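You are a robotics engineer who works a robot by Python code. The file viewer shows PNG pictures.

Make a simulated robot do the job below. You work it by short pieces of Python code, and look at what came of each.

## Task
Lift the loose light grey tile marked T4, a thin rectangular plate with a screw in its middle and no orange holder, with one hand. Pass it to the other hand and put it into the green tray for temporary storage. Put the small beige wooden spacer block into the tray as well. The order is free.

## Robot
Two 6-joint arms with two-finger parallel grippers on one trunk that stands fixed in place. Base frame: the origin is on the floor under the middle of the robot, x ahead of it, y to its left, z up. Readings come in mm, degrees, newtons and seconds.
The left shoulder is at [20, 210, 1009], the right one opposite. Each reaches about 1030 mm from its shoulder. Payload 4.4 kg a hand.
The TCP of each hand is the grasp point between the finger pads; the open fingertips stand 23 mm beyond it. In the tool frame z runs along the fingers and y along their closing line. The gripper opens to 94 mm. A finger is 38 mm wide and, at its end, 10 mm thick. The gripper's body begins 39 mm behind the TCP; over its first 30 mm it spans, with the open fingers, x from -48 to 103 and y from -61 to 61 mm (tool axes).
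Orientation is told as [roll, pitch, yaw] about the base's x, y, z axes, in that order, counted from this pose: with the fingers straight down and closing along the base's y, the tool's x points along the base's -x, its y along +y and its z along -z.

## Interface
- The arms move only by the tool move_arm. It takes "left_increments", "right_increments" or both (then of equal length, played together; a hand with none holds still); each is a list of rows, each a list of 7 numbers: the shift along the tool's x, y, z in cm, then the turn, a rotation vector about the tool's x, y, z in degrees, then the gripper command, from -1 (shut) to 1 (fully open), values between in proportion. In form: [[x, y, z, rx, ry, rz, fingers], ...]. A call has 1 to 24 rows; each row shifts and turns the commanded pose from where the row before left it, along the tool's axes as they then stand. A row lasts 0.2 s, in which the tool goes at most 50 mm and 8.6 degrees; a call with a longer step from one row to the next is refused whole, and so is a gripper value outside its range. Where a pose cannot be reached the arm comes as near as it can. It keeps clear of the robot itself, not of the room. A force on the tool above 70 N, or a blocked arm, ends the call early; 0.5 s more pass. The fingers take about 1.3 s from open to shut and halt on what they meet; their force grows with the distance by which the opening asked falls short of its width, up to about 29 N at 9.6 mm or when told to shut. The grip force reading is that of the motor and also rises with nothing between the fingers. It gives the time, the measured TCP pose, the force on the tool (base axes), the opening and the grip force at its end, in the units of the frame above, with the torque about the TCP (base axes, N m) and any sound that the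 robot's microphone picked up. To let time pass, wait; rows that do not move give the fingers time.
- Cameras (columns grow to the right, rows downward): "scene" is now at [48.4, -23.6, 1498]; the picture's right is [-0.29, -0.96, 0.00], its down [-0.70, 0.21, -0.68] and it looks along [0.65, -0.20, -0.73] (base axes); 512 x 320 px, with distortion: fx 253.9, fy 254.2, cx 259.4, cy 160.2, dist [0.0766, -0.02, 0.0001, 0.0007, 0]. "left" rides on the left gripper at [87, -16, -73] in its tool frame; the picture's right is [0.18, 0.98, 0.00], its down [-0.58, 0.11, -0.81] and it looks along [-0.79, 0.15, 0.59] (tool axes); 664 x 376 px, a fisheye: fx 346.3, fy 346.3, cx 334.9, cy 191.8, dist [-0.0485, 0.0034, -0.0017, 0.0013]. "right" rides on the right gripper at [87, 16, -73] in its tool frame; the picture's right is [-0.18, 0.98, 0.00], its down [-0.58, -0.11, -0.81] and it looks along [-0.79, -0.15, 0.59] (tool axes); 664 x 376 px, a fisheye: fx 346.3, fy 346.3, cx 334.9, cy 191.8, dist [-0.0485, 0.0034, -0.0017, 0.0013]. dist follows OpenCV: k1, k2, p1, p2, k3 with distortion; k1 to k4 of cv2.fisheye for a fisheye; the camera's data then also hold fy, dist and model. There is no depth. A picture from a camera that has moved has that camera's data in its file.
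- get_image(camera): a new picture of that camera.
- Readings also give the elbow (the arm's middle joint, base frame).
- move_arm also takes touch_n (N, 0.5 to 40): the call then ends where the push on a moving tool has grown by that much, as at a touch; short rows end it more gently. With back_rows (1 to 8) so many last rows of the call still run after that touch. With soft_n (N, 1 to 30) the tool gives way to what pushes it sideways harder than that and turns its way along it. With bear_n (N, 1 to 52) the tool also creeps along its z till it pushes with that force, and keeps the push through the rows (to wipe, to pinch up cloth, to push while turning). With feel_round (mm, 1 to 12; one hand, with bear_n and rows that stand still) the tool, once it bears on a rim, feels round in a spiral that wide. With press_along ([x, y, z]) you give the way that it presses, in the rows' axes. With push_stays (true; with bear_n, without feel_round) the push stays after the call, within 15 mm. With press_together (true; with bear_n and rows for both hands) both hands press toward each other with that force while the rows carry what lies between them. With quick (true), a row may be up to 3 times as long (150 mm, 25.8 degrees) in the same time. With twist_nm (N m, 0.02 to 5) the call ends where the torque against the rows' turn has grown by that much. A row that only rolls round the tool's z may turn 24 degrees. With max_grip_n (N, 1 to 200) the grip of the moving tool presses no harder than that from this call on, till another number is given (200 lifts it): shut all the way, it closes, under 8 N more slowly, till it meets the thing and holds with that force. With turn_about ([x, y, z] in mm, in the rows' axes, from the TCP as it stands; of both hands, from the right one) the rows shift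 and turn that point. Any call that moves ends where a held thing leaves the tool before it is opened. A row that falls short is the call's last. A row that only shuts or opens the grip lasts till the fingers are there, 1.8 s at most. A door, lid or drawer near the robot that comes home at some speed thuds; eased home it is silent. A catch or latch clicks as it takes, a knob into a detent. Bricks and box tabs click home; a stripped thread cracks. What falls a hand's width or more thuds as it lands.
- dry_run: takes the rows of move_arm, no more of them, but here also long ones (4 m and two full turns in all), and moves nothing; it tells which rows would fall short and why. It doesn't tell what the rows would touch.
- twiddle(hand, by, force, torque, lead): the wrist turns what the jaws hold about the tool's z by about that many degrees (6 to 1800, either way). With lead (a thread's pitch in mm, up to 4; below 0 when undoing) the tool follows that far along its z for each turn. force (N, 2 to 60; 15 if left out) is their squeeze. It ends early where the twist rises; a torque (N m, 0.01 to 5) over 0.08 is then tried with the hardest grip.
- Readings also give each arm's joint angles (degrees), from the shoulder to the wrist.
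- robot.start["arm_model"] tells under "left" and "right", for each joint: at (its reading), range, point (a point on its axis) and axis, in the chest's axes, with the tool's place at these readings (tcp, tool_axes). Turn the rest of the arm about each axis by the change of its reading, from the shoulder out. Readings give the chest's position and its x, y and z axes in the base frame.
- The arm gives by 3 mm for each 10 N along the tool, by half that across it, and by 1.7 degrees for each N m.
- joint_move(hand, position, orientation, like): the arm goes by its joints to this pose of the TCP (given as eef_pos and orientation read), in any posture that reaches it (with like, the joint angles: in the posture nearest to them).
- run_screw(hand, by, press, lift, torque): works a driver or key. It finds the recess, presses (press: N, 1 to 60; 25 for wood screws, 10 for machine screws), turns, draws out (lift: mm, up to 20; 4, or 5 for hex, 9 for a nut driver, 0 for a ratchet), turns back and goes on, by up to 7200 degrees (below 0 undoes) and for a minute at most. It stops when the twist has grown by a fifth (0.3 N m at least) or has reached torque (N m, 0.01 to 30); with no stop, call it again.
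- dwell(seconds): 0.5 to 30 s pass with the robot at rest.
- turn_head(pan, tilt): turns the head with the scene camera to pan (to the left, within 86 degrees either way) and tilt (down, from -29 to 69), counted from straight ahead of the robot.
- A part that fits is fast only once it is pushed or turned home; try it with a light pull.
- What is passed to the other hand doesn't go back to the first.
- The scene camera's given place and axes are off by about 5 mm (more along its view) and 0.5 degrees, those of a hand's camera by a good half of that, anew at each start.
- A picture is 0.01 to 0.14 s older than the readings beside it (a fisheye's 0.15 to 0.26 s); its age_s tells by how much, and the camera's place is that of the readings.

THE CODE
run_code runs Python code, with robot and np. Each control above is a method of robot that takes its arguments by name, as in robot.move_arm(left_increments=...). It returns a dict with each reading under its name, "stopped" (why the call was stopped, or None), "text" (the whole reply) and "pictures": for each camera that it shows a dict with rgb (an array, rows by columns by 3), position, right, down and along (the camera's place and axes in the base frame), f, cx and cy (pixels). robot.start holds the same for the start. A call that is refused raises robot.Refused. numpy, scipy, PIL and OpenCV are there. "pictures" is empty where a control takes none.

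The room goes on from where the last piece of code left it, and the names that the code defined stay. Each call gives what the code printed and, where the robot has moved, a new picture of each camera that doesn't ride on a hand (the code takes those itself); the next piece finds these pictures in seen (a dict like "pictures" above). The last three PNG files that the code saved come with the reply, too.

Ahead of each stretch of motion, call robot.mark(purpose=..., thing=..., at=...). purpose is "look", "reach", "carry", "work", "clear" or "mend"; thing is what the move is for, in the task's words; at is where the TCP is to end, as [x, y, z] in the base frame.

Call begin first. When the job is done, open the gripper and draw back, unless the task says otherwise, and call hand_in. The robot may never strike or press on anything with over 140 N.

Request:
begin()

```text
The code runs in /workdir/runs/start0.
time: 0.0
left_eef_pos: [535.3, 276.8, 1143.7]
left_orientation: [0.1, 0.0, 0.0]
left_contact_force: [0.0, -0.3, -0.1]
left_moment: [0.02, -0.02, 0.0]
left_width: 94.3
left_grasp_force: 0.0
left_joint angles: [-12.2, 14.7, 0.0, 105.2, -21.5, 66.1, 22.1]
left_elbow: [175.2, 329.6, 1433.7]
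right_eef_pos: [545.1, -280.6, 1174.3]
right_orientation: [0.0, 0.0, 0.1]
right_contact_force: [-0.3, -0.1, -0.3]
right_moment: [0.02, 0.03, 0.01]
right_width: 94.2
right_grasp_force: 0.0
right_joint angles: [-12.7, 14.9, 0.0, 100.0, -20.7, 70.9, 20.6]
right_elbow: [177.4, -327.7, 1435.3]
chest position: [-0.5, 1.0, 1008.4]
chest axes: [[1.0, 0.0, 0.0], [0.0, 1.0, 0.0], [0.0, 0.0, 1.0]]
head pan, tilt: [-16.8, 47.2]
at 0 s; pictures: scene
```

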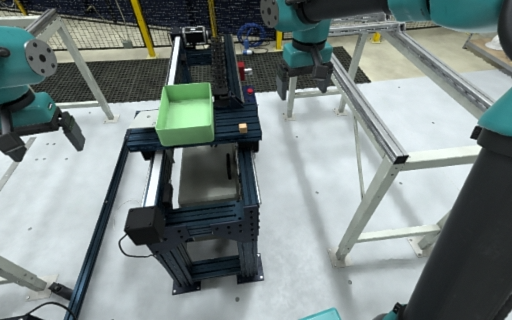

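```python
from PIL import Image
import cv2
print(robot.start.keys())
print(robot.start['arm_model'])
def save(p,name,scale=2,crop=None):
    im=Image.fromarray(p['rgb'])
    if crop: im=im.crop(crop)
    im=im.resize((int(im.width*scale),int(im.height*scale)),Image.LANCZOS)
    im.save(name)
pics={}
for c in ['scene','left','right']:
    r=robot.get_image(camera=c)
    p=r['pictures'][c]; pics[c]=p
    print(c,{k:v for k,v in p.items() if k!='rgb'})
    save(p,c+'.png',2.5 if c=='scene' else 2)
```

```text
dict_keys(['stopped', 'text', 'time', 'left_eef_pos', 'left_orientation', 'left_contact_force', 'left_moment', 'left_width', 'left_grasp_force', 'left_joint angles', 'left_elbow', 'right_eef_pos', 'right_orientation', 'right_contact_force', 'right_moment', 'right_width', 'right_grasp_force', 'right_joint angles', 'right_elbow', 'chest position', 'chest axes', 'head pan, tilt', 'pictures', 'arm_model'])
{'left': {'at': [-12.25, 14.71, 0.0, 105.2, -21.49, 66.09, 22.08], 'range': [[-129.0, 129.0], [-84.0, 118.0], [0.0, 0.0], [2.0, 147.0], [-164.0, 164.0], [-115.0, 115.0], [-172.0, 172.0]], 'point': [[20.0, 148.4, -167.7], [20.0, 209.6, 0.0], [54.8, 249.0, 130.0], [174.8, 329.6, 426.6], [295.2, 296.9, 413.4], [535.1, 275.8, 311.3], [535.1, 275.8, 241.3]], 'axis': [[0.0, 0.3429, 0.9394], [0.2122, 0.918, -0.3351], [0.0, 0.0, 0.0], [0.2122, 0.918, -0.3351], [-0.8471, 0.3437, 0.4053], [0.3759, 0.9267, -0.0002], [0.0001, 0.0002, 1.0]], 'slides': [False, False, False, False, False, False, False], 'tcp': [535.1, 275.8, 134.3], 'tool_axes': [[-1.0, 0.0, 0.0001], [0.0, 1.0, -0.0002], [-0.0001, -0.0002, -1.0]]}, 'right': {'at': [-12.75, 14.89, 0.0, 99.99, -20.72, 70.94, 20.58], 'range': [[-129.0, 129.0], [-84.0, 118.0], [0.0, 0.0], [2.0, 147.0], [-164.0, 164.0], [-115.0, 115.0], [-172.0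, 172.0]], 'point': [[20.0, -148.4, -167.7], [20.0, -209.6, 0.0], [55.2, -248.6, 130.1], [175.9, -327.8, 426.7], [297.6, -297.6, 424.2], [545.3, -280.1, 341.9], [545.3, -280.1, 271.9]], 'axis': [[0.0, 0.3429, -0.9394], [-0.2206, 0.9162, 0.3345], [0.0, 0.0, 0.0], [-0.2206, 0.9162, 0.3345], [0.8848, 0.3323, -0.3267], [-0.3516, 0.9362, 0.0001], [-0.0001, 0.0001, -1.0]], 'slides': [False, False, False, False, False, False, False], 'tcp': [545.2, -280.0, 164.9], 'tool_axes': [[-1.0, 0.0, 0.0001], [0.0, 1.0, 0.0001], [-0.0001, 0.0001, -1.0]]}}
scene {'position': array([  48.4,  -23.6, 1498. ]), 'right': array([-0.2884, -0.9575,  0.    ]), 'down': array([-0.7024,  0.2115, -0.6796]), 'along': array([ 0.6507, -0.196 , -0.7336]), 'f': 253.9, 'cx': 259.4, 'cy': 160.2, 'fy': 254.2, 'dist': array([ 0.0766, -0.02  ,  0.0001,  0.0007,  0.    ]), 'model': 'radial', 'age_s': 0.035}
left {'position': array([ 446.9,  258.3, 1215.7]), 'right': array([-1.840e-01,  9.829e-01, -7.000e-04]), 'down': array([0.5805, 0.1092, 0.8069]), 'along': array([ 0.7933,  0.1481, -0.5906]), 'f': 346.3, 'cx': 334.9, 'cy': 191.8, 'fy': 346.3, 'dist': array([-0.0485,  0.0034, -0.0017,  0.0013]), 'model': 'fisheye', 'age_s': 0.185}
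right {'position': array([ 459. , -263.8, 1246.6]), 'right': array([1.842e-01, 9.829e-01, 9.000e-04]), 'down': array([ 0.5807, -0.1096,  0.8067]), 'along': array([ 0.793 , -0.1481, -0.5909]), 'f': 346.3, 'cx': 334.9, 'cy': 191.8, 'fy': 346.3, 'dist': array([-0.0485,  0.0034, -0.0017,  0.0013]), 'model': 'fisheye', 'age_s': 0.161}
at 0 s; pictures: scene.png, left.png, right.png
```

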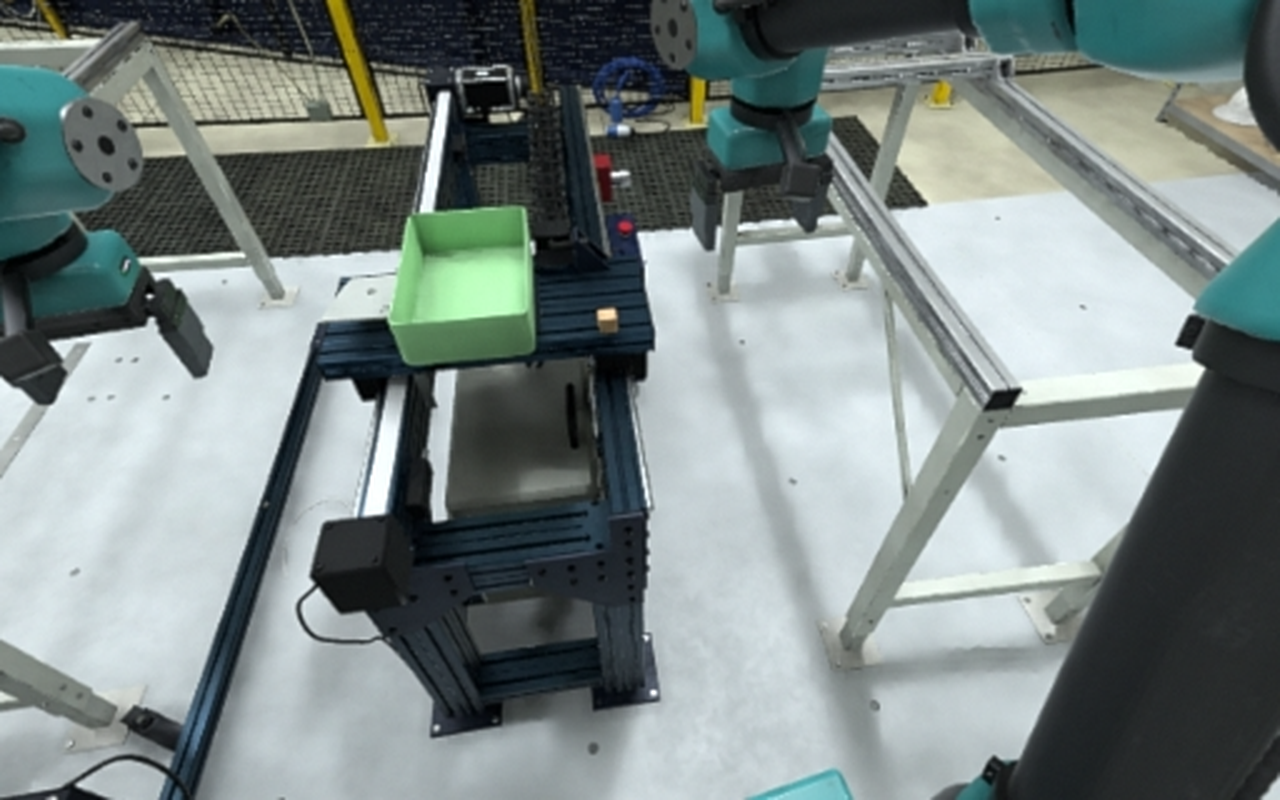

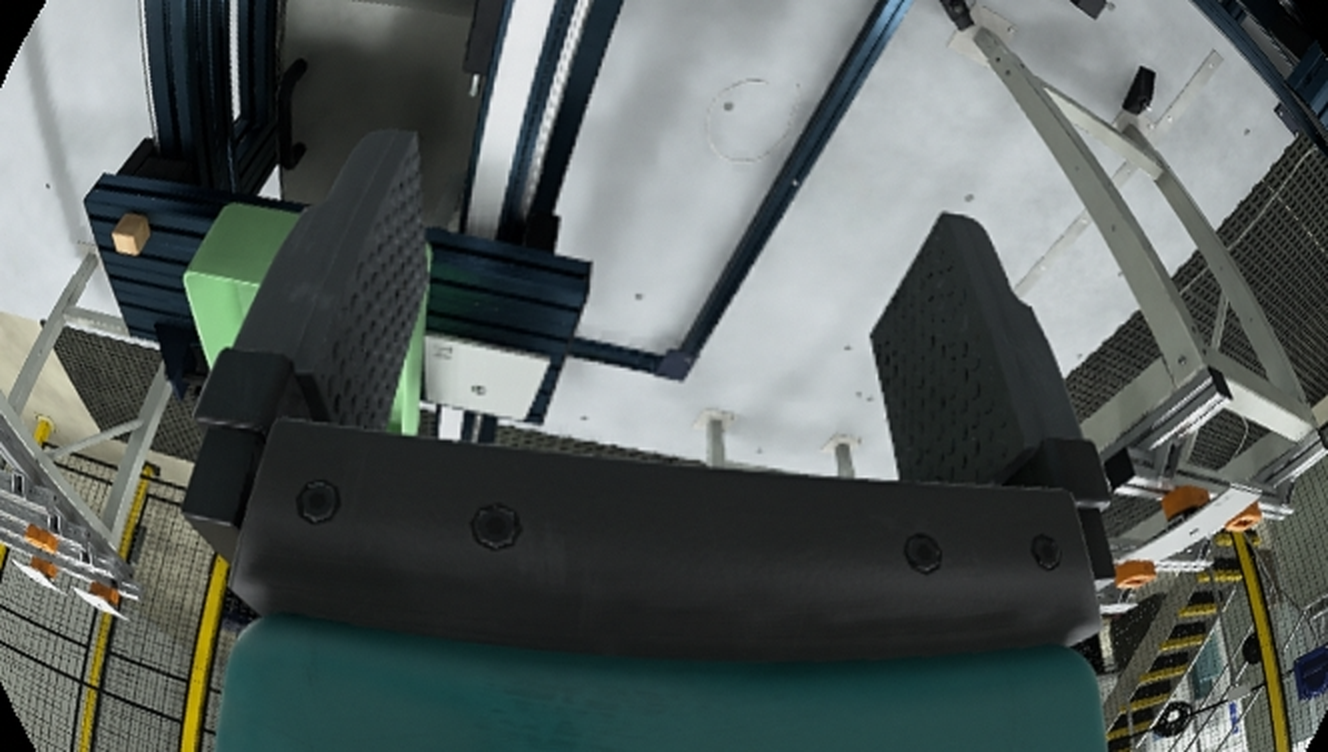

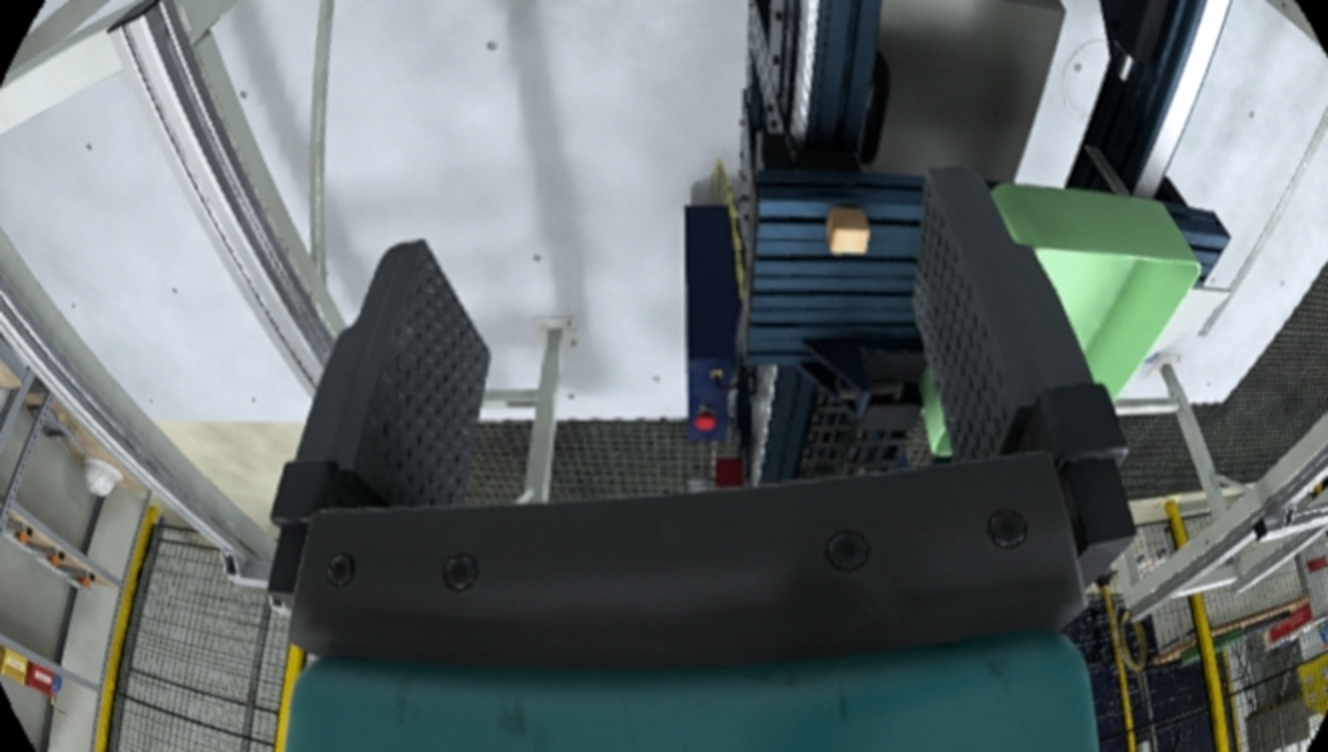

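```python
def ray(p,u,v):
    K=np.array([[p['f'],0,p['cx']],[0,p.get('fy',p['f']),p['cy']],[0,0,1.]])
    pt=np.array([[[u,v]]],float)
    if p['model']=='fisheye':
        x,y=cv2.fisheye.undistortPoints(pt,K,np.array(p['dist'],float))[0,0]
    else:
        x,y=cv2.undistortPoints(pt,K,np.array(p['dist'],float))[0,0]
    d=x*np.array(p['right'])+y*np.array(p['down'])+np.array(p['along'])
    return np.array(p['position'],float),d/np.linalg.norm(d)
def proj(p,X):
    X=np.atleast_2d(np.array(X,float))-np.array(p['position'])
    C=np.stack([X@p['right'],X@p['down'],X@p['along']],1)
    K=np.array([[p['f'],0,p['cx']],[0,p.get('fy',p['f']),p['cy']],[0,0,1.]])
    if p['model']=='fisheye':
        uv,_=cv2.fisheye.projectPoints(C.reshape(-1,1,3),np.zeros(3),np.zeros(3),K,np.array(p['dist'],float))
    else:
        uv,_=cv2.projectPoints(C,np.zeros(3),np.zeros(3),K,np.array(p['dist'],float))
    return uv.reshape(-1,2)
def onz(p,u,v,z):
    o,d=ray(p,u,v); return o+d*(z-o[2])/d[2]
def tri(*obs):
    A=np.zeros((3,3));b=np.zeros(3);rs=[]
    for p,u,v in obs:
        o,d=ray(p,u,v);M=np.eye(3)-np.outer(d,d);A+=M;b+=M@o;rs.append((o,M))
    X=np.linalg.solve(A,b)
    return X,[round(float(np.linalg.norm(M@(X-o))),1) for o,M in rs]
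from PIL import ImageDraw
def zoom(p,name,crop,scale=8,step=10,gamma=1.0,pts=None):
    a=p['rgb']
    if gamma!=1: a=(255*(a/255.)**gamma).astype(np.uint8)
    im=Image.fromarray(a).crop(crop)
    im=im.resize((im.width*scale,im.height*scale),Image.BICUBIC)
    d=ImageDraw.Draw(im)
    for u in range((crop[0]//step+1)*step,crop[2],step):
        x=(u-crop[0]+.5)*scale; d.line([x,0,x,8],fill='red'); d.text((x+2,8),str(u),fill='red')
        for v in range((crop[1]//step+1)*step,crop[3],step):
            y=(v-crop[1]+.5)*scale; d.rectangle([x-.5,y-.5,x+.5,y+.5],fill='red')
    for v in range((crop[1]//step+1)*step,crop[3],step):
        y=(v-crop[1]+.5)*scale; d.line([0,y,8,y],fill='red'); d.text((10,y-5),str(v),fill='red')
    if pts is not None:
        for u,v in proj(p,pts):
            x=(u-crop[0]+.5)*scale;y=(v-crop[1]+.5)*scale
            d.ellipse([x-3,y-3,x+3,y+3],outline='magenta')
    im.save(name)
def avg(c,n=6):
    ps=[robot.get_image(camera=c)['pictures'][c] for i in range(n)]
    p=dict(ps[-1]); p['rgb']=np.mean([q['rgb'].astype(float) for q in ps],0).round().astype(np.uint8)
    return p
S0,L0,R0=avg('scene'),avg('left'),avg('right')
zoom(S0,'a.png',(115,70,275,165),8)
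zoom(L0,'b.png',(190,110,330,230),8)
zoom(R0,'c.png',(490,80,640,240),6)
```

```text
at 0 s; pictures: a.png, b.png, c.png
```

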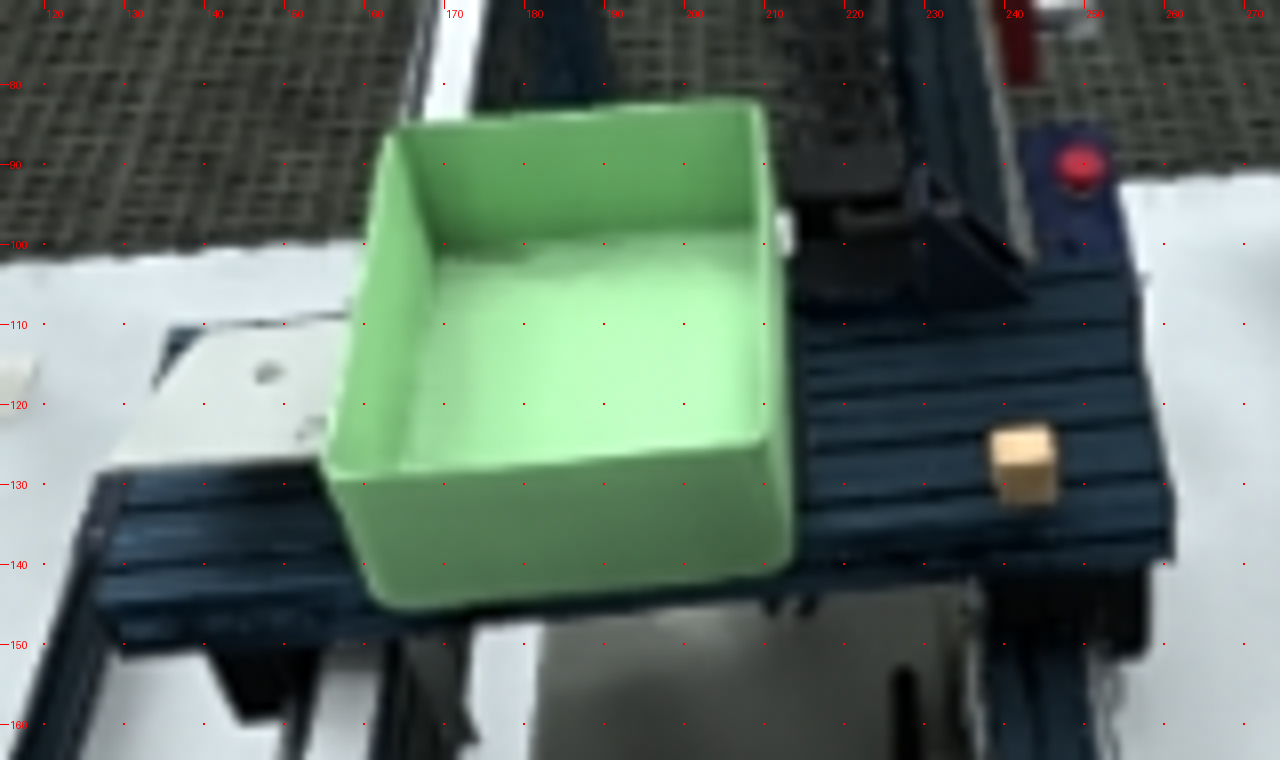

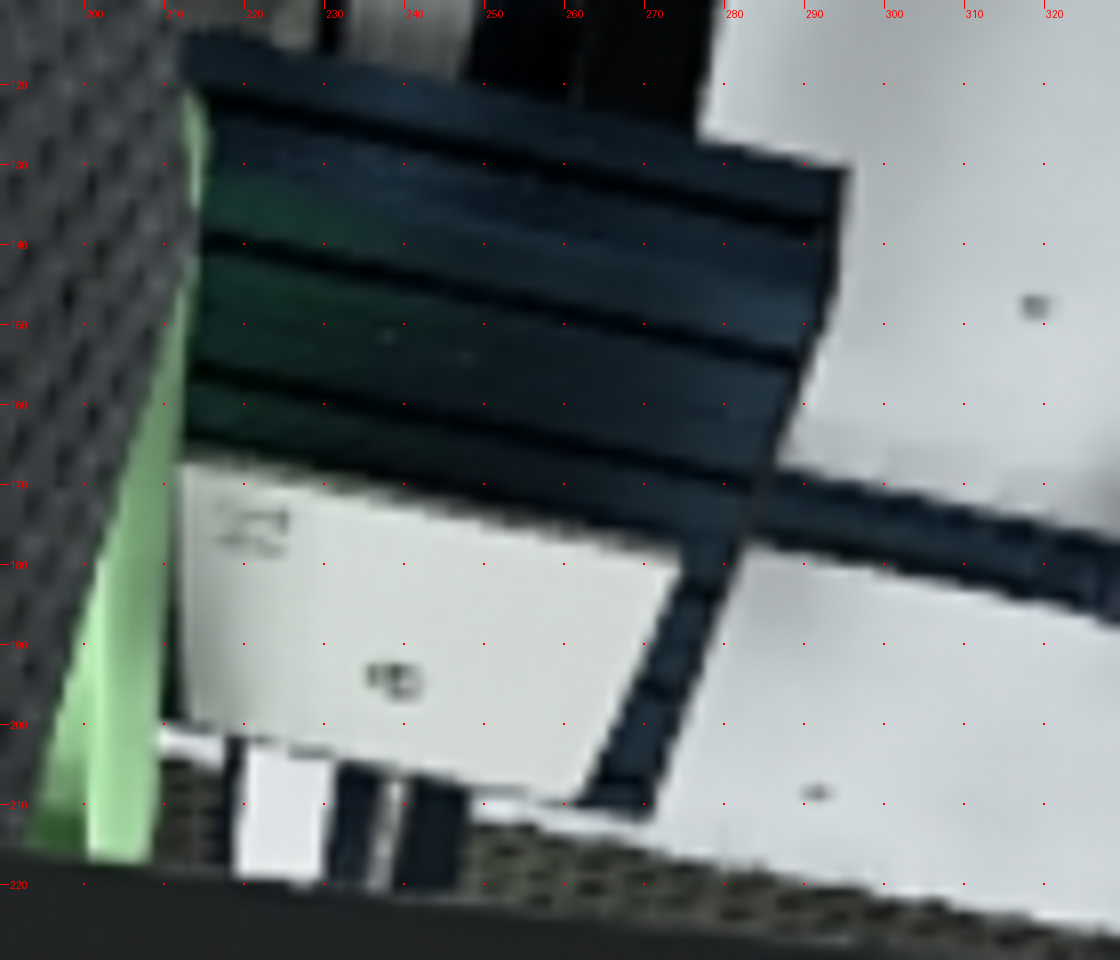

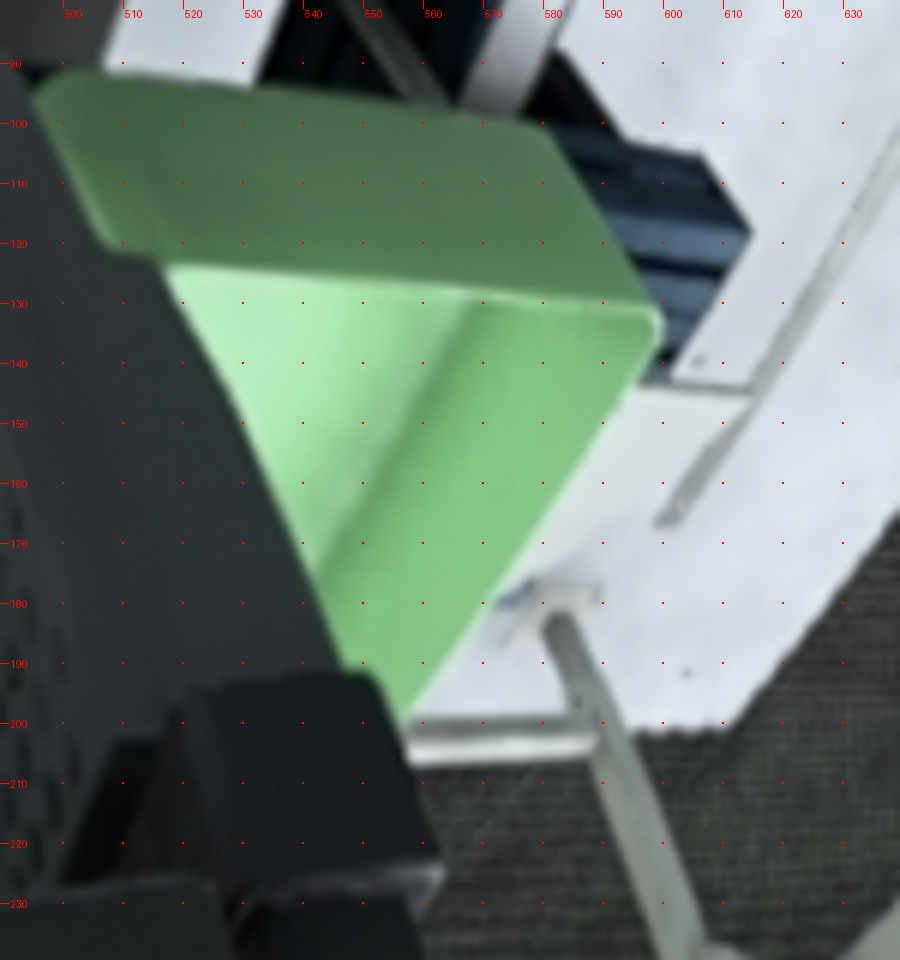

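```python
np.set_printoptions(precision=1,suppress=True)
print('tile near-left',tri((S0,128,128.3),(L0,274.8,179.5),(R0,615,145)))
print('tile screw',tri((S0,148,116.2),(L0,239,194.5)))
print('tile far-left',tri((S0,140,110.6),(L0,261.5,210)))
print('bench far-left',tri((S0,135.5,110.6),(L0,270.5,212)))
print('bench near-left top',tri((S0,126.3,145),(L0,293.8,146),(R0,615,118)))
print('bench near-left bottom',tri((S0,129,152),(L0,295.5,130.5),(R0,606.5,105.5)))
zoom(L0,'a.png',(30,75,170,205),7)
zoom(R0,'b.png',(360,70,500,240),6)
zoom(S0,'c.png',(118,100,168,150),18,5)
```

```text
tile near-left (array([919.1, 240. , 857.9]), [2.9, 4.8, 4.8])
tile screw (array([1008.1,  171.7,  833.1]), [2.2, 2.2])
tile far-left (array([1106.6,  214. ,  800.5]), [2.3, 2.3])
bench far-left (array([1118.9,  234.4,  795.7]), [2.5, 2.5])
bench near-left top (array([893.1, 265.6, 801.5]), [3.2, 6.4, 6.7])
bench near-left bottom (array([893.9, 267.1, 761.6]), [1.0, 6.3, 5.6])
at 0 s; pictures: a.png, b.png, c.png
```

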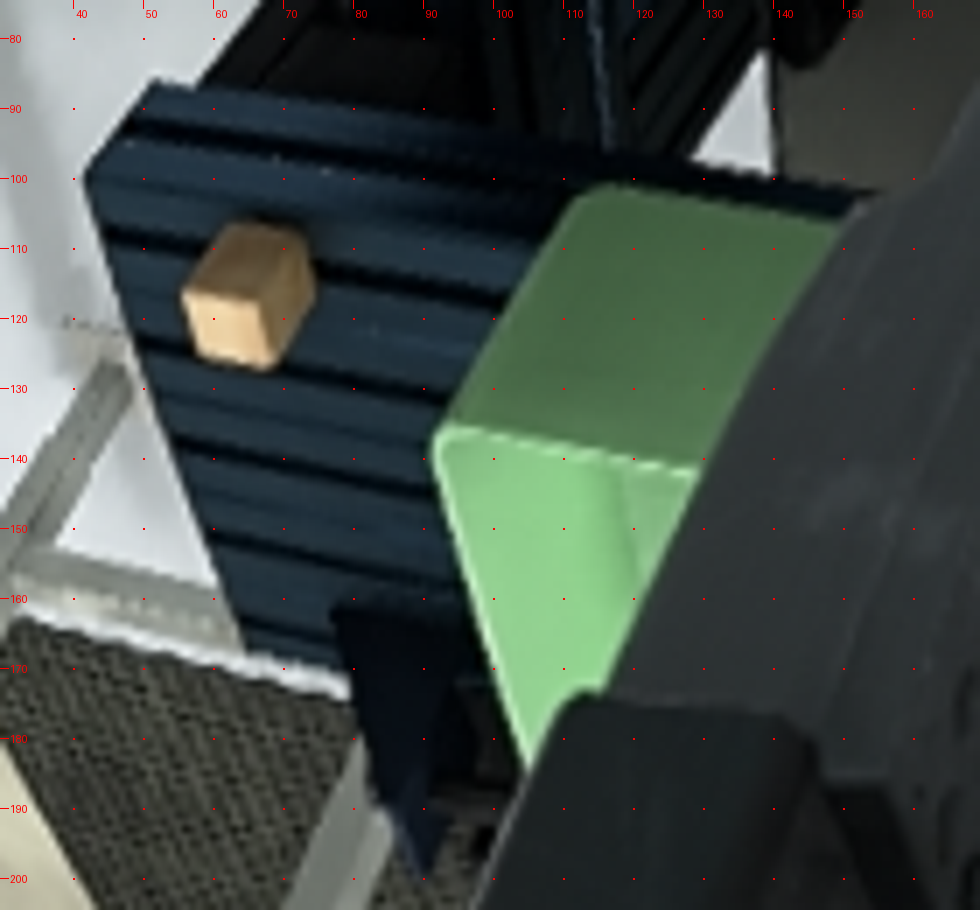

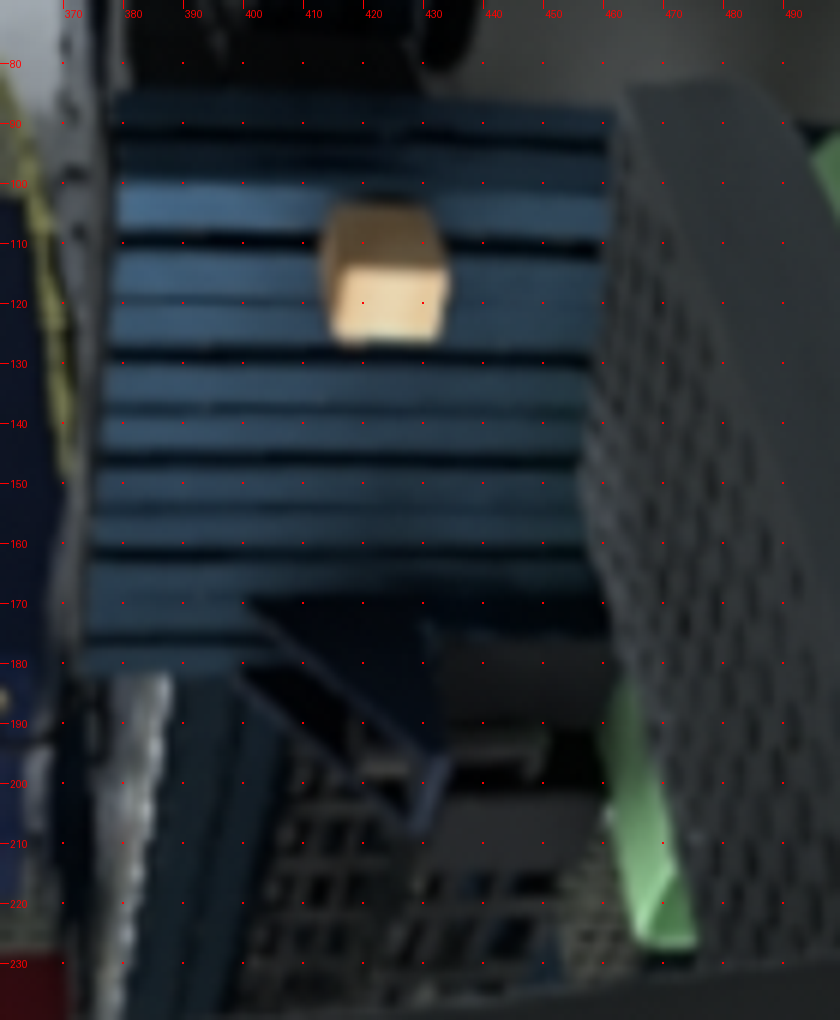

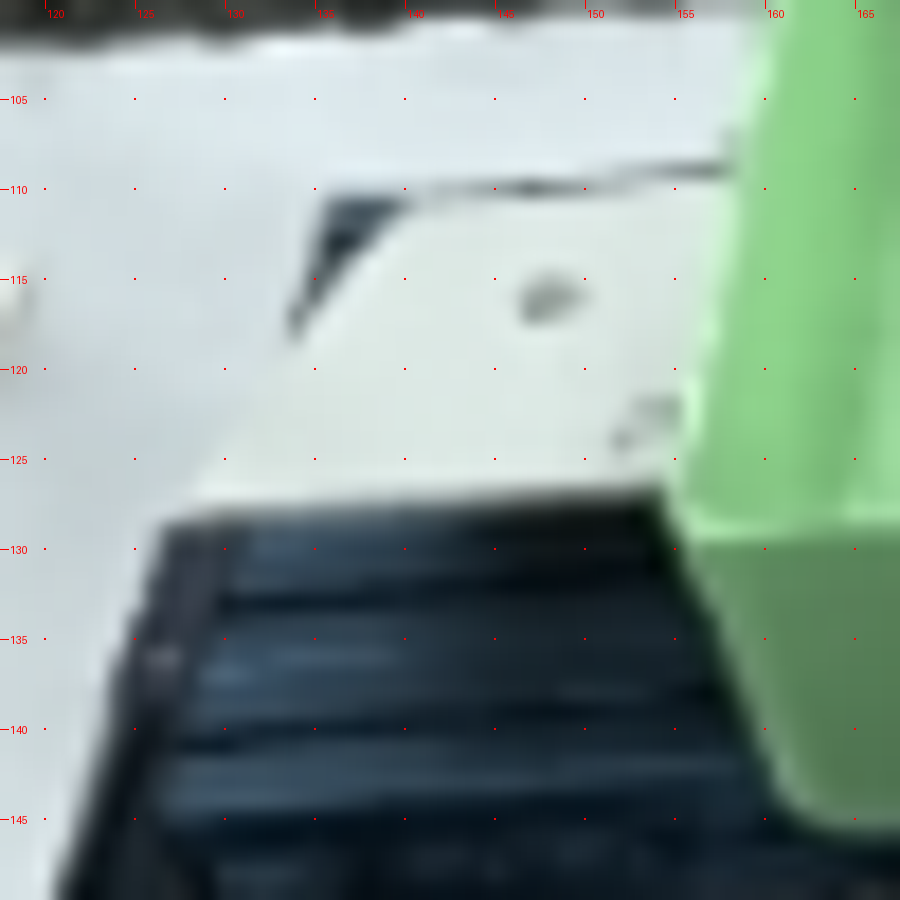

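```python
print('block top centre',tri((S0,242.2,125),(L0,62,121.5),(R0,424.5,120.3)))
print('block top near-right',tri((S0,238.3+8.2,127.3),(L0,55.6,115.7),(R0,417,114)))
print('block top near-left',tri((S0,238.3,127.7),(L0,66,117.3),(R0,434.2,114.7)))
print('block top far-left',tri((S0,238.5,122.8),(L0,68.5,127.3),(R0,432.3,126.5)))
print('block top far-right',tri((S0,245.7,122.4),(L0,58,125.5),(R0,414.7,126.3)))
print('block bottom near-left',tri((S0,239.3,132.7),(L0,72.5,107),(R0,431,103.7)))
print('block bottom near-right',tri((S0,246.5,132.3),(L0,62.5,105.8),(R0,414.5,103.3)))
print('bench near-right top',tri((S0,261.3,133),(L0,41.5,99.7),(R0,379,99.7)))
print('bench far-right top',tri((S0,256,102),(L0,64.5,167),(R0,373.5,181.8)))
print('tray near-left top',tri((S0,156,128.7),(R0,599.5,131.5)))
print('tray near-right top',tri((S0,210.5,124),(L0,92,136),(R0,507.5,120.5)))
print('tray far-right top',tri((S0,209,82.5),(R0,466,226.5)))
print('tray near-left bottom',tri((S0,162,145),(R0,579.5,100)))
print('tray near-right bottom',tri((S0,212.5,140.5),(L0,113,101),(R0,499,92)))
for z in (890,900):
  print(z,[onz(S0,u,v,z) for u,v in [(156,128.7),(210.5,124),(209,82.5),(163,86)]])
print([onz(L0,u,v,858) for u,v in [(212,167.5),(274.8,179.5)]])
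print([onz(L0,u,v,802) for u,v in [(213,200),(261.5,210)]])
print([onz(S0,u,v,803) for u,v in [(169,101),(208,98)]])
```

```text
block top centre (array([ 841.6, -188.8,  834.7]), [1.8, 4.5, 3.0])
block top near-right (array([ 826.9, -201.6,  833. ]), [1.9, 3.6, 3.8])
block top near-left (array([ 830.7, -171.5,  834.5]), [1.4, 4.7, 3.6])
block top far-left (array([ 855.8, -176.3,  836.6]), [3.1, 5.3, 2.9])
block top far-right (array([ 852.5, -205.8,  835.3]), [2.4, 4.6, 2.9])
block bottom near-left (array([ 830.2, -172.3,  807.2]), [1.8, 5.1, 3.5])
block bottom near-right (array([ 827.2, -200.9,  805.7]), [1.8, 4.0, 3.6])
bench near-right top (array([ 810.9, -259.3,  803.9]), [2.5, 3.0, 5.1])
bench far-right top (array([1024.2, -293.7,  805.8]), [6.8, 4.0, 6.5])
tray near-left top (array([833.8, 127. , 900.4]), [1.2, 1.2])
tray near-right top (array([810.8, -64.7, 890.3]), [3.8, 1.6, 2.3])
tray far-right top (array([1085.6, -104.4,  904.7]), [1.4, 1.4])
tray near-left bottom (array([836.1, 128.8, 816.9]), [0.0, 0.0])
tray near-right bottom (array([804.5, -57.3, 818. ]), [2.2, 5.5, 5.1])
890 [array([845.6, 129.2, 890. ]), array([817.1, -63.9, 890. ]), array([1108.4, -106.1,  890. ]), array([1133.4,   90.9,  890. ])]
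900 [array([832.4, 126.6, 900. ]), array([804.5, -63.3, 900. ]), array([1091. , -104.8,  900. ]), array([1115.5,   89. ,  900. ])]
[array([897.7, 133.1, 858. ]), array([911.6, 241.9, 858. ])]
[array([1082.2,  104. ,  802. ]), array([1100.1,  214.3,  802. ])]
[array([1148.5,   87.4,  803. ]), array([1123.5,  -90.7,  803. ])]
at 0 s; pictures: none, as the robot has not moved
```

```python
from scipy.spatial.transform import Rotation as Rot, Slerp
from scipy.optimize import least_squares
AM=robot.start['arm_model']; CH=np.array(robot.start['chest position'])
R00=np.diag([-1.,1,-1])
def R_of(rpy): return Rot.from_euler('xyz',rpy,degrees=True).as_matrix()@R00
def rpy_of(R): return Rot.from_matrix(R@R00).as_euler('xyz',degrees=True)
def fk(h,q,links=False):
    m=AM[h];R=np.eye(3);t=np.zeros(3);pts=[]
    for i in range(7):
        a=np.array(m['axis'][i]);p=np.array(m['point'][i])
        pts.append(R@p+t+CH)
        if np.linalg.norm(a)<.5: continue
        Ri=Rot.from_rotvec(a/np.linalg.norm(a)*np.radians(q[i]-m['at'][i])).as_matrix()
        t=R@(p-Ri@p)+t;R=R@Ri
    P=R@np.array(m['tcp'])+t+CH; RR=R@np.array(m['tool_axes']).T
    return (P,RR,pts) if links else (P,RR)
IDX=[0,1,3,4,5,6]
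def ik(h,P,R,q0):
    rg=np.array(AM[h]['range'])[IDX]
    def f(x):
        q=np.zeros(7);q[IDX]=x;p,r=fk(h,q)
        return np.r_[p-P,200*Rot.from_matrix(r@R.T).as_rotvec()]
    s=least_squares(f,np.clip(np.array(q0)[IDX],rg[:,0]+.01,rg[:,1]-.01),bounds=(rg[:,0],rg[:,1]))
    q=np.zeros(7);q[IDX]=s.x
    return q,np.linalg.norm(s.fun)
def axes(z,x):
    z=np.array(z,float);z/=np.linalg.norm(z);x=np.array(x,float);x-=z*(x@z);x/=np.linalg.norm(x)
    return np.stack([x,np.cross(z,x),z],1)
def dirv(yaw,down):
    y,d=np.radians([yaw,down]);return np.array([np.cos(y)*np.cos(d),np.sin(y)*np.cos(d),-np.sin(d)])
def pose(r,h): return np.array(r[h+'_eef_pos'],float),R_of(r[h+'_orientation'])
last=robot.start
qR=np.array(last['right_joint angles']);qL=np.array(last['left_joint angles'])
YAW=-8.3
for tilt in (20,25,30,35):
    Rb=axes(dirv(YAW,90-tilt),dirv(YAW,0))
    print(tilt,ik('right',np.array([836,-188,835]),Rb,[0,50,0,40,-20,50,-150]),ik('right',np.array([905,-10,840]),Rb,[0,50,0,40,-20,50,-150]))
Rt=axes(dirv(YAW,16),dirv(YAW+90,0))
for q0 in ([0,50,0,50,-20,-40,-90],[0,50,0,50,-120,40,0],[0,50,0,50,40,-40,-130]):
    print('L grasp',ik('left',np.array([915,190,855]),Rt,q0))
for x,z in ((550,1050),(650,1050),(700,1050)):
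    print('L hand',ik('left',np.array([x,90,z]),axes([0,-1,0],[1,0,0]),[0,30,0,90,80,80,-150]),ik('left',np.array([x,90,z]),axes([0,-1,0],[1,0,0]),[0,30,0,90,-80,-80,0]))
    print('R hand',ik('right',np.array([x,-90,z]),axes([0,1,0],[1,0,0]),[0,30,0,90,80,80,-150]),ik('right',np.array([x,-90,z]),axes([0,1,0],[1,0,0]),[0,30,0,90,-80,-80,0]))
Rp=axes(dirv(YAW,36),dirv(YAW-90,0))
for q0 in ([0,50,0,50,-20,-40,-90],[0,50,0,50,-120,40,0],[0,50,0,50,40,-40,-130]):
    print('R place',ik('right',np.array([940,45,920]),Rp,q0))
```

```text
20 (array([  -5.6,   61.8,    0. ,   74. ,  -45.9,   33.9, -133. ]), np.float64(5.753838426441855e-13)) (array([ -17.4,   89.8,    0. ,   17.2,  -30.6,   62.7, -146.1]), np.float64(0.9884954216107684))
25 (array([  -4.7,   60.3,    0. ,   79.9,  -59.7,   27.7, -120.2]), np.float64(6.441018345196374e-13)) (array([ -17.2,   81.3,    0. ,   38.6,  -39.5,   48.3, -135.1]), np.float64(5.820759143521851e-13))
30 (array([  -3. ,   59.1,    0. ,   84.9,  -78.6,   23.5, -102.9]), np.float64(5.777593602260904e-13)) (array([ -16.8,   77.9,    0. ,   48.8,  -50. ,   40. , -124.6]), np.float64(2.739469805580174e-12))
35 (array([ -0.9,  58.5,   0. ,  88.2, -99.5,  21.9, -84.3]), np.float64(5.282352626266667e-13)) (array([ -16. ,   75.6,    0. ,   56.6,  -63.6,   34. , -111.5]), np.float64(3.079731348282014e-13))
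L grasp (array([  -2.5,   66.5,    0. ,   71.1,    0.6,  -29.7, -111.3]), np.float64(1.425790079621684e-11))
L grasp (array([   4.4,   66.4,    0. ,   71.6, -164. ,   27.1,   52.8]), np.float64(50.16661167291098))
L grasp (array([  -2.5,   66.5,    0. ,   71.1,    0.6,  -29.7, -111.3]), np.float64(1.309166208107521e-13))
L hand (array([  -6.6,   30.6,    0. ,   94.1,   52.2,   66.9, -172. ]), np.float64(146.16120719848956)) (array([   5.9,   34.1,    0. ,  124.8, -102.8,  -73.4,  -68.1]), np.float64(1.8475611731683047e-13))
R hand (array([  -6.4,   30.5,    0. ,   94. ,   52.2,   67.1, -172. ]), np.float64(146.21416465546898)) (array([   6.1,   34. ,    0. ,  124.8, -103.1,  -73.5,  -68. ]), np.float64(2.6180892174924735e-13))
L hand (array([  -2.8,   45.2,    0. ,   70.1,   57.4,   80.8, -172. ]), np.float64(122.89778504974778)) (array([   5.2,   42.4,    0. ,  106.3, -105. ,  -75.6,  -57.7]), np.float64(1.6801846766589277e-13))
R hand (array([  -2.6,   45.1,    0. ,   70. ,   57.4,   81. , -172. ]), np.float64(122.90158568982105)) (array([   5.4,   42.3,    0. ,  106.3, -105.2,  -75.7,  -57.6]), np.float64(3.695112284372578e-13))
L hand (array([  -1.3,   54.3,    0. ,   53.7,   61. ,   89.1, -172. ]), np.float64(105.63513340326902)) (array([   4.9,   47.2,    0. ,   95.7, -106.2,  -77. ,  -51.9]), np.float64(5.4403910895142e-13))
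R hand (array([  -1.1,   54.3,    0. ,   53.6,   61.1,   89.3, -172. ]), np.float64(105.60411244197739)) (array([   5.1,   47.1,    0. ,   95.6, -106.3,  -77.1,  -51.8]), np.float64(3.667493128522912e-13))
R place (array([ -18.6,   73.9,    0. ,   44.9,   80.5,  -29.6, -172. ]), np.float64(54.89072792562893))
R place (array([-18.5,  76.6,   0. ,  52.5, -92.1,  33.3,   2.3]), np.float64(3.795307339574789e-12))
R place (array([ -18.6,   73.9,    0. ,   44.9,   80.5,  -29.6, -172. ]), np.float64(54.890727924580325))
at 0 s; pictures: none, as the robot has not moved
```

```python
def G(w): return float(np.clip(2*w/94.-1,-1,1))
def ease(n,a=0.25,b=None):
    b=a if b is None else b
    t=np.linspace(0,1,2001);v=np.minimum(1,np.minimum((t+1e-6)/max(a,1e-6),(1-t+1e-6)/max(b,1e-6)))
    s=np.cumsum(v);s=(s-s[0])/(s[-1]-s[0]);return np.interp(np.arange(1,n+1)/n,t,s)
def rows_of(P0,R0_,poses,gs):
    rows=[];P,R=P0,R0_
    gs=np.broadcast_to(gs,(len(poses),))
    for (p,r),g in zip(poses,gs):
        rows.append([float(x) for x in np.r_[R.T@(p-P)/10,Rot.from_matrix(R.T@r).as_rotvec(degrees=True),g]]);P,R=p,r
    return rows
def stat(rows):
    a=np.array(rows);print(len(rows),'rows max mm',np.linalg.norm(a[:,:3],axis=1).max()*10,'max deg',np.linalg.norm(a[:,3:6],axis=1).max())
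def bez(pts,s):
    pts=[np.array(p,float) for p in pts]
    while len(pts)>1: pts=[(1-s)*a+s*b for a,b in zip(pts,pts[1:])]
    return pts[0]
def slerp(Ra,Rb,s): return Ra@Rot.from_rotvec(s*Rot.from_matrix(Ra.T@Rb).as_rotvec()).as_matrix()
def simq(h,poses,q,every=3):
    for i,(p,r) in enumerate(poses):
        q,e=ik(h,p,r,q)
        if i%every==every-1 or e>1 or i==len(poses)-1: print(i,p,q,round(e,1))
    return q
def brief(r,h):
    print('t',r['time'],'stopped',r['stopped'],h,r[h+'_eef_pos'],r[h+'_orientation'],'F',r[h+'_contact_force'],'M',r[h+'_moment'],'w',r[h+'_width'],'gf',r[h+'_grasp_force'],'q',r[h+'_joint angles'])
    for l in r['text'].splitlines():
        if not l.startswith(('left_','right_','chest','head','time')): print('  ',l)
print('rail end',tri((S0,400,159),(R0,66,7)))
print('bracket top',tri((S0,231,92),(R0,430,202),(L0,89,199)))
TILT=27
Rb=axes(dirv(YAW,90-TILT),dirv(YAW,0))
blk=np.array([841.5,-189,820.])
Pg=blk+dirv(YAW,0)*-4+[0,0,18.5]
Ppre=Pg-Rb[:,2]*85
P0,Rr0=pose(last,'right')
ss=ease(24,0.14)
poses=[]
for s in ss:
    Rz=Rot.from_euler('z',0.1+s*(180+YAW-0.1),degrees=True).as_matrix()
    Rtl=Rot.from_rotvec(-dirv(YAW+90,0)*np.radians(TILT*s)).as_matrix()
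    poses.append((bez([P0,Ppre-Rb[:,2]*130,Ppre],s),Rtl@Rz@R00))
print(np.abs(poses[-1][1]-Rb).max())
rows=rows_of(P0,Rr0,poses,[G(94-30*s) for s in ss]);stat(rows)
simq('right',poses,qR)
print(robot.dry_run(right_increments=rows)['text'])
```

```text
rail end (array([ 478.9, -642.8,  866.2]), [0.0, 0.0])
bracket top (array([1034.3, -183.2,  871.1]), [5.8, 4.1, 2.6])
4.440892098500626e-16
24 rows max mm 23.873792199576855 max deg 8.416039397197034
2 [ 570.  -267.2 1155.6] [-12.8  18.    0.   98.9 -21.9  67.5  10.5] 0.0
5 [ 621.2 -241.1 1115.1] [-13.   24.6   0.   96.8 -25.1  60.2 -11.2] 0.0
8 [ 666.8 -219.6 1075.5] [-12.8  30.7   0.   94.5 -28.9  53.5 -32.8] 0.0
11 [ 706.7 -203.  1037.1] [-12.2  36.2   0.   92.4 -33.5  47.3 -53.9] 0.0
14 [ 740.7 -191.2  999.9] [-11.4  41.1   0.   90.8 -39.4  41.3 -74. ] 0.0
17 [ 768.9 -184.3  963.9] [-10.1  45.3   0.   90.  -47.1  35.6 -92.6] 0.0
20 [ 791.2 -182.2  929.3] [  -8.3   48.9    0.    90.   -57.6   30.2 -108.5] 0.0
23 [ 799.4 -182.9  914.2] [  -7.2   50.3    0.    90.3  -63.7   28.  -114.4] 0.0
every row is in reach
at 0 s; pictures: scene
```

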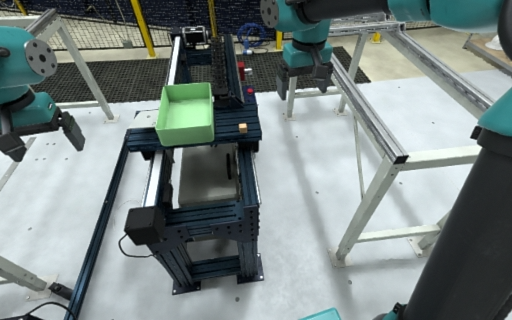

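```python
robot.mark(purpose="reach",thing="beige wooden spacer block",at=[float(x) for x in Pg])
last=robot.move_arm(right_increments=rows);brief(last,'right')
R1=avg('right',4);print({k:v for k,v in R1.items() if k!='rgb'})
save(R1,'a.png',2)
u,v=proj(R1,blk)[0].astype(int)
zoom(R1,'b.png',(u-70,max(0,v-60),u+70,v+60),7,pts=[[826.9,-201.6,834],[830.7,-171.5,834.5],[855.8,-176.3,835],[852.5,-205.8,835]])
```

```text
t 5.2 stopped None right [798.4, -183.5, 912.6] [0.0, 27.1, 171.6] F [-0.2, 0.8, 0.6] M [0.02, -0.02, 0.02] w 65.6 gf 0.1 q [-7.2, 50.5, 0.0, 90.2, -64.0, 28.0, -114.0]
   right joints allow a turn about the tool's z of: [280.0, -60.0]
{'position': array([ 842.2, -207.1, 1017.6]), 'right': array([-0.3, -0.9, -0.1]), 'down': array([-0.9,  0.2,  0.5]), 'along': array([-0.4,  0.2, -0.9]), 'f': 346.3, 'cx': 334.9, 'cy': 191.8, 'fy': 346.3, 'dist': array([-0.,  0., -0.,  0.]), 'model': 'fisheye', 'age_s': 0.174}
at 5 s; pictures: scene, a.png, b.png
```

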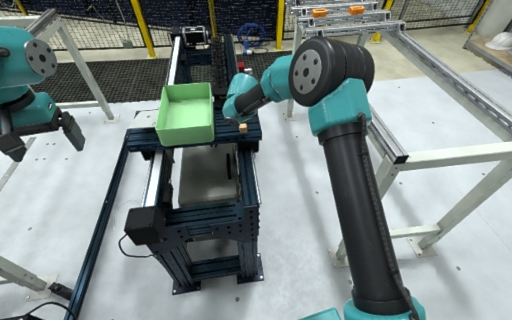

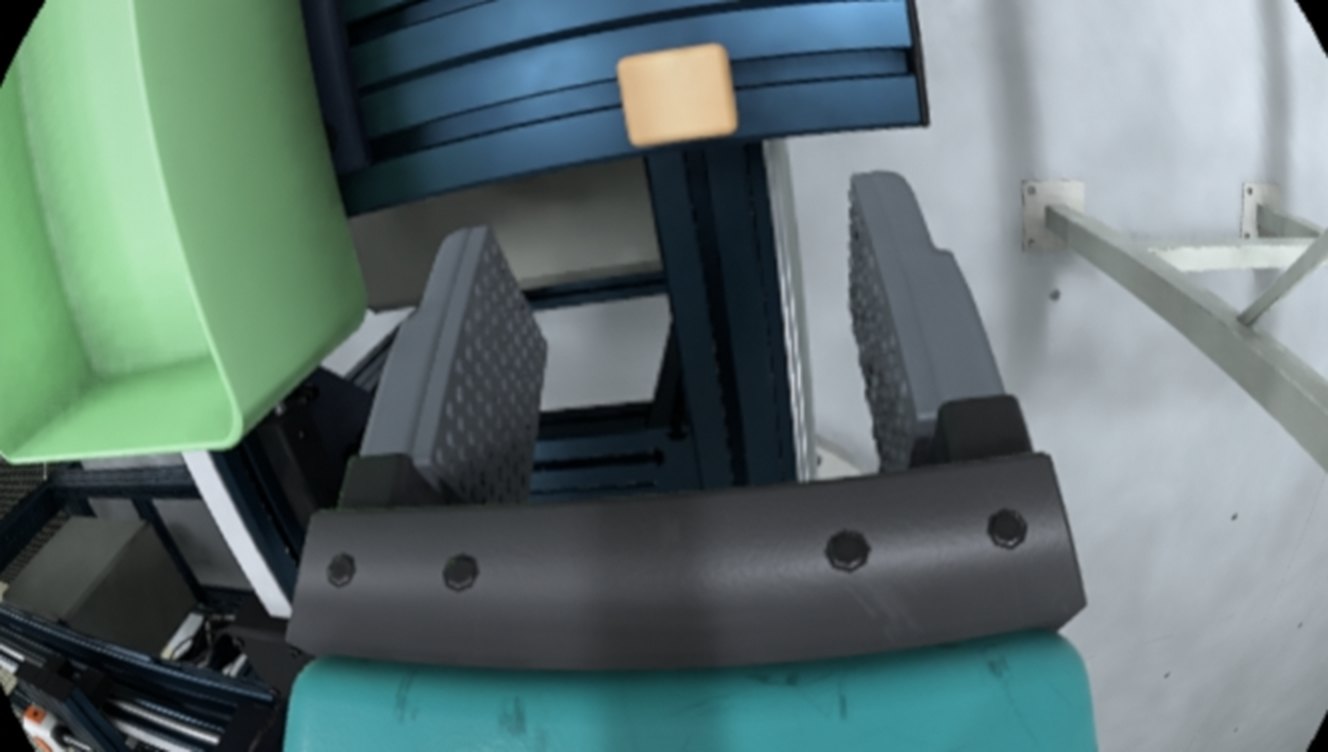

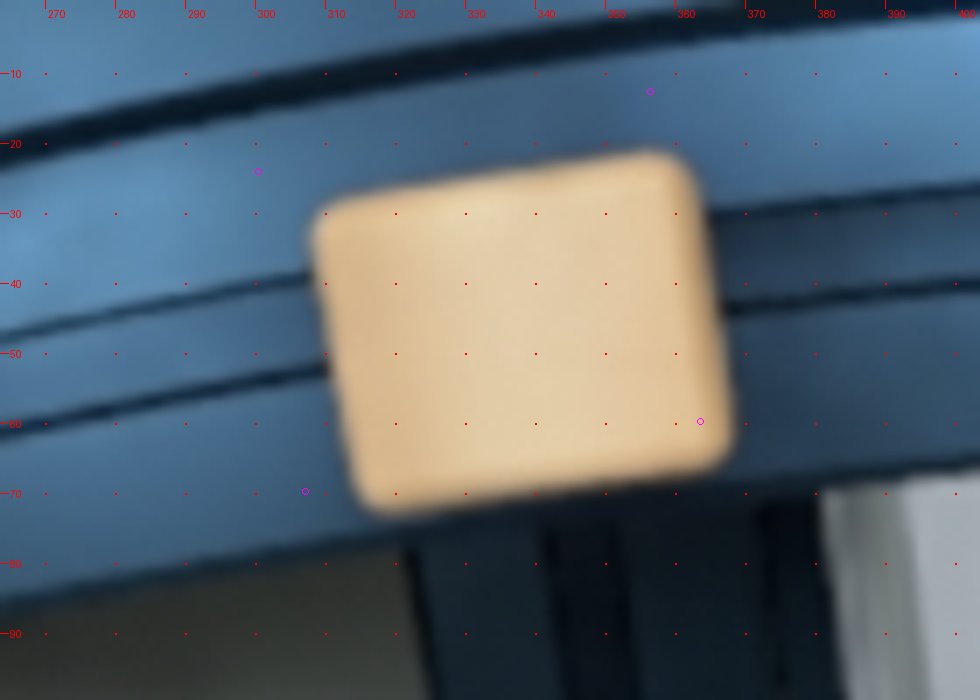

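```python
for z in (830,835):
    c=[onz(R1,u,v,z) for u,v in [(307.3,29.3),(362.5,20),(369,65.7),(314.7,74)]]
    print(z,c,np.mean(c,0),[np.linalg.norm(c[i]-c[i-1]) for i in range(4)],np.degrees(np.arctan2(*(c[0]+c[1]-c[2]-c[3])[[1,0]])),np.degrees(np.arctan2(*(c[0]+c[3]-c[2]-c[1])[[1,0]]))-90)
print(tri((R0,424.5,120.3),(R1,338.5,47)),tri((L0,62,121.5),(R1,338.5,47)),tri((S0,242.2,125),(R1,338.5,47)))
print('bench corner',tri((R0,379,99.7),(R1,462,62.5)),tri((L0,41.5,99.7),(R1,464,62.5)))
print('tray nr',tri((R0,507.5,120.5),(R1,117,222)),tri((L0,92,136),(R1,117,222)),tri((S0,210.5,124),(R1,117,222)))
zoom(R1,'a.png',(0,0,220,250),4,20,gamma=.7)
S1=avg('scene',4);save(S1,'b.png',2.5)
```

```text
830 [array([ 852., -178.,  830.]), array([ 847.9, -207.5,  830. ]), array([ 822.6, -203.3,  830. ]), array([ 826.8, -173.8,  830. ])] [ 837.3 -190.6  830. ] [np.float64(25.575982081043172), np.float64(29.800159856014), np.float64(25.66412631817503), np.float64(29.80080569694601)] -9.539694859943465 -8.006998582520026
835 [array([ 851.8, -178.8,  835. ]), array([ 847.8, -207.5,  835. ]), array([ 823.1, -203.4,  835. ]), array([ 827.2, -174.7,  835. ])] [ 837.5 -191.1  835. ] [np.float64(24.894319445620816), np.float64(29.00591252509674), np.float64(24.980114422701302), np.float64(29.006541152784315)] -9.539694859943499 -8.006998582519714
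(array([ 837.5, -190.7,  843.4]), [1.3, 1.3]) (array([ 838.2, -190. ,  830.7]), [1.3, 1.3]) (array([ 837.9, -190.2,  839.5]), [1.5, 1.5])
bench corner (array([ 809.5, -257.8,  813.4]), [0.2, 0.2]) (array([ 808.4, -261.2,  801.5]), [1.5, 1.5])
tray nr (array([801.3, -68.7, 900.3]), [3.3, 3.3]) (array([800.7, -57.9, 896.2]), [1.0, 1.0]) (array([802.1, -63.7, 901.1]), [0.8, 0.8])
at 5 s; pictures: a.png, b.png
```

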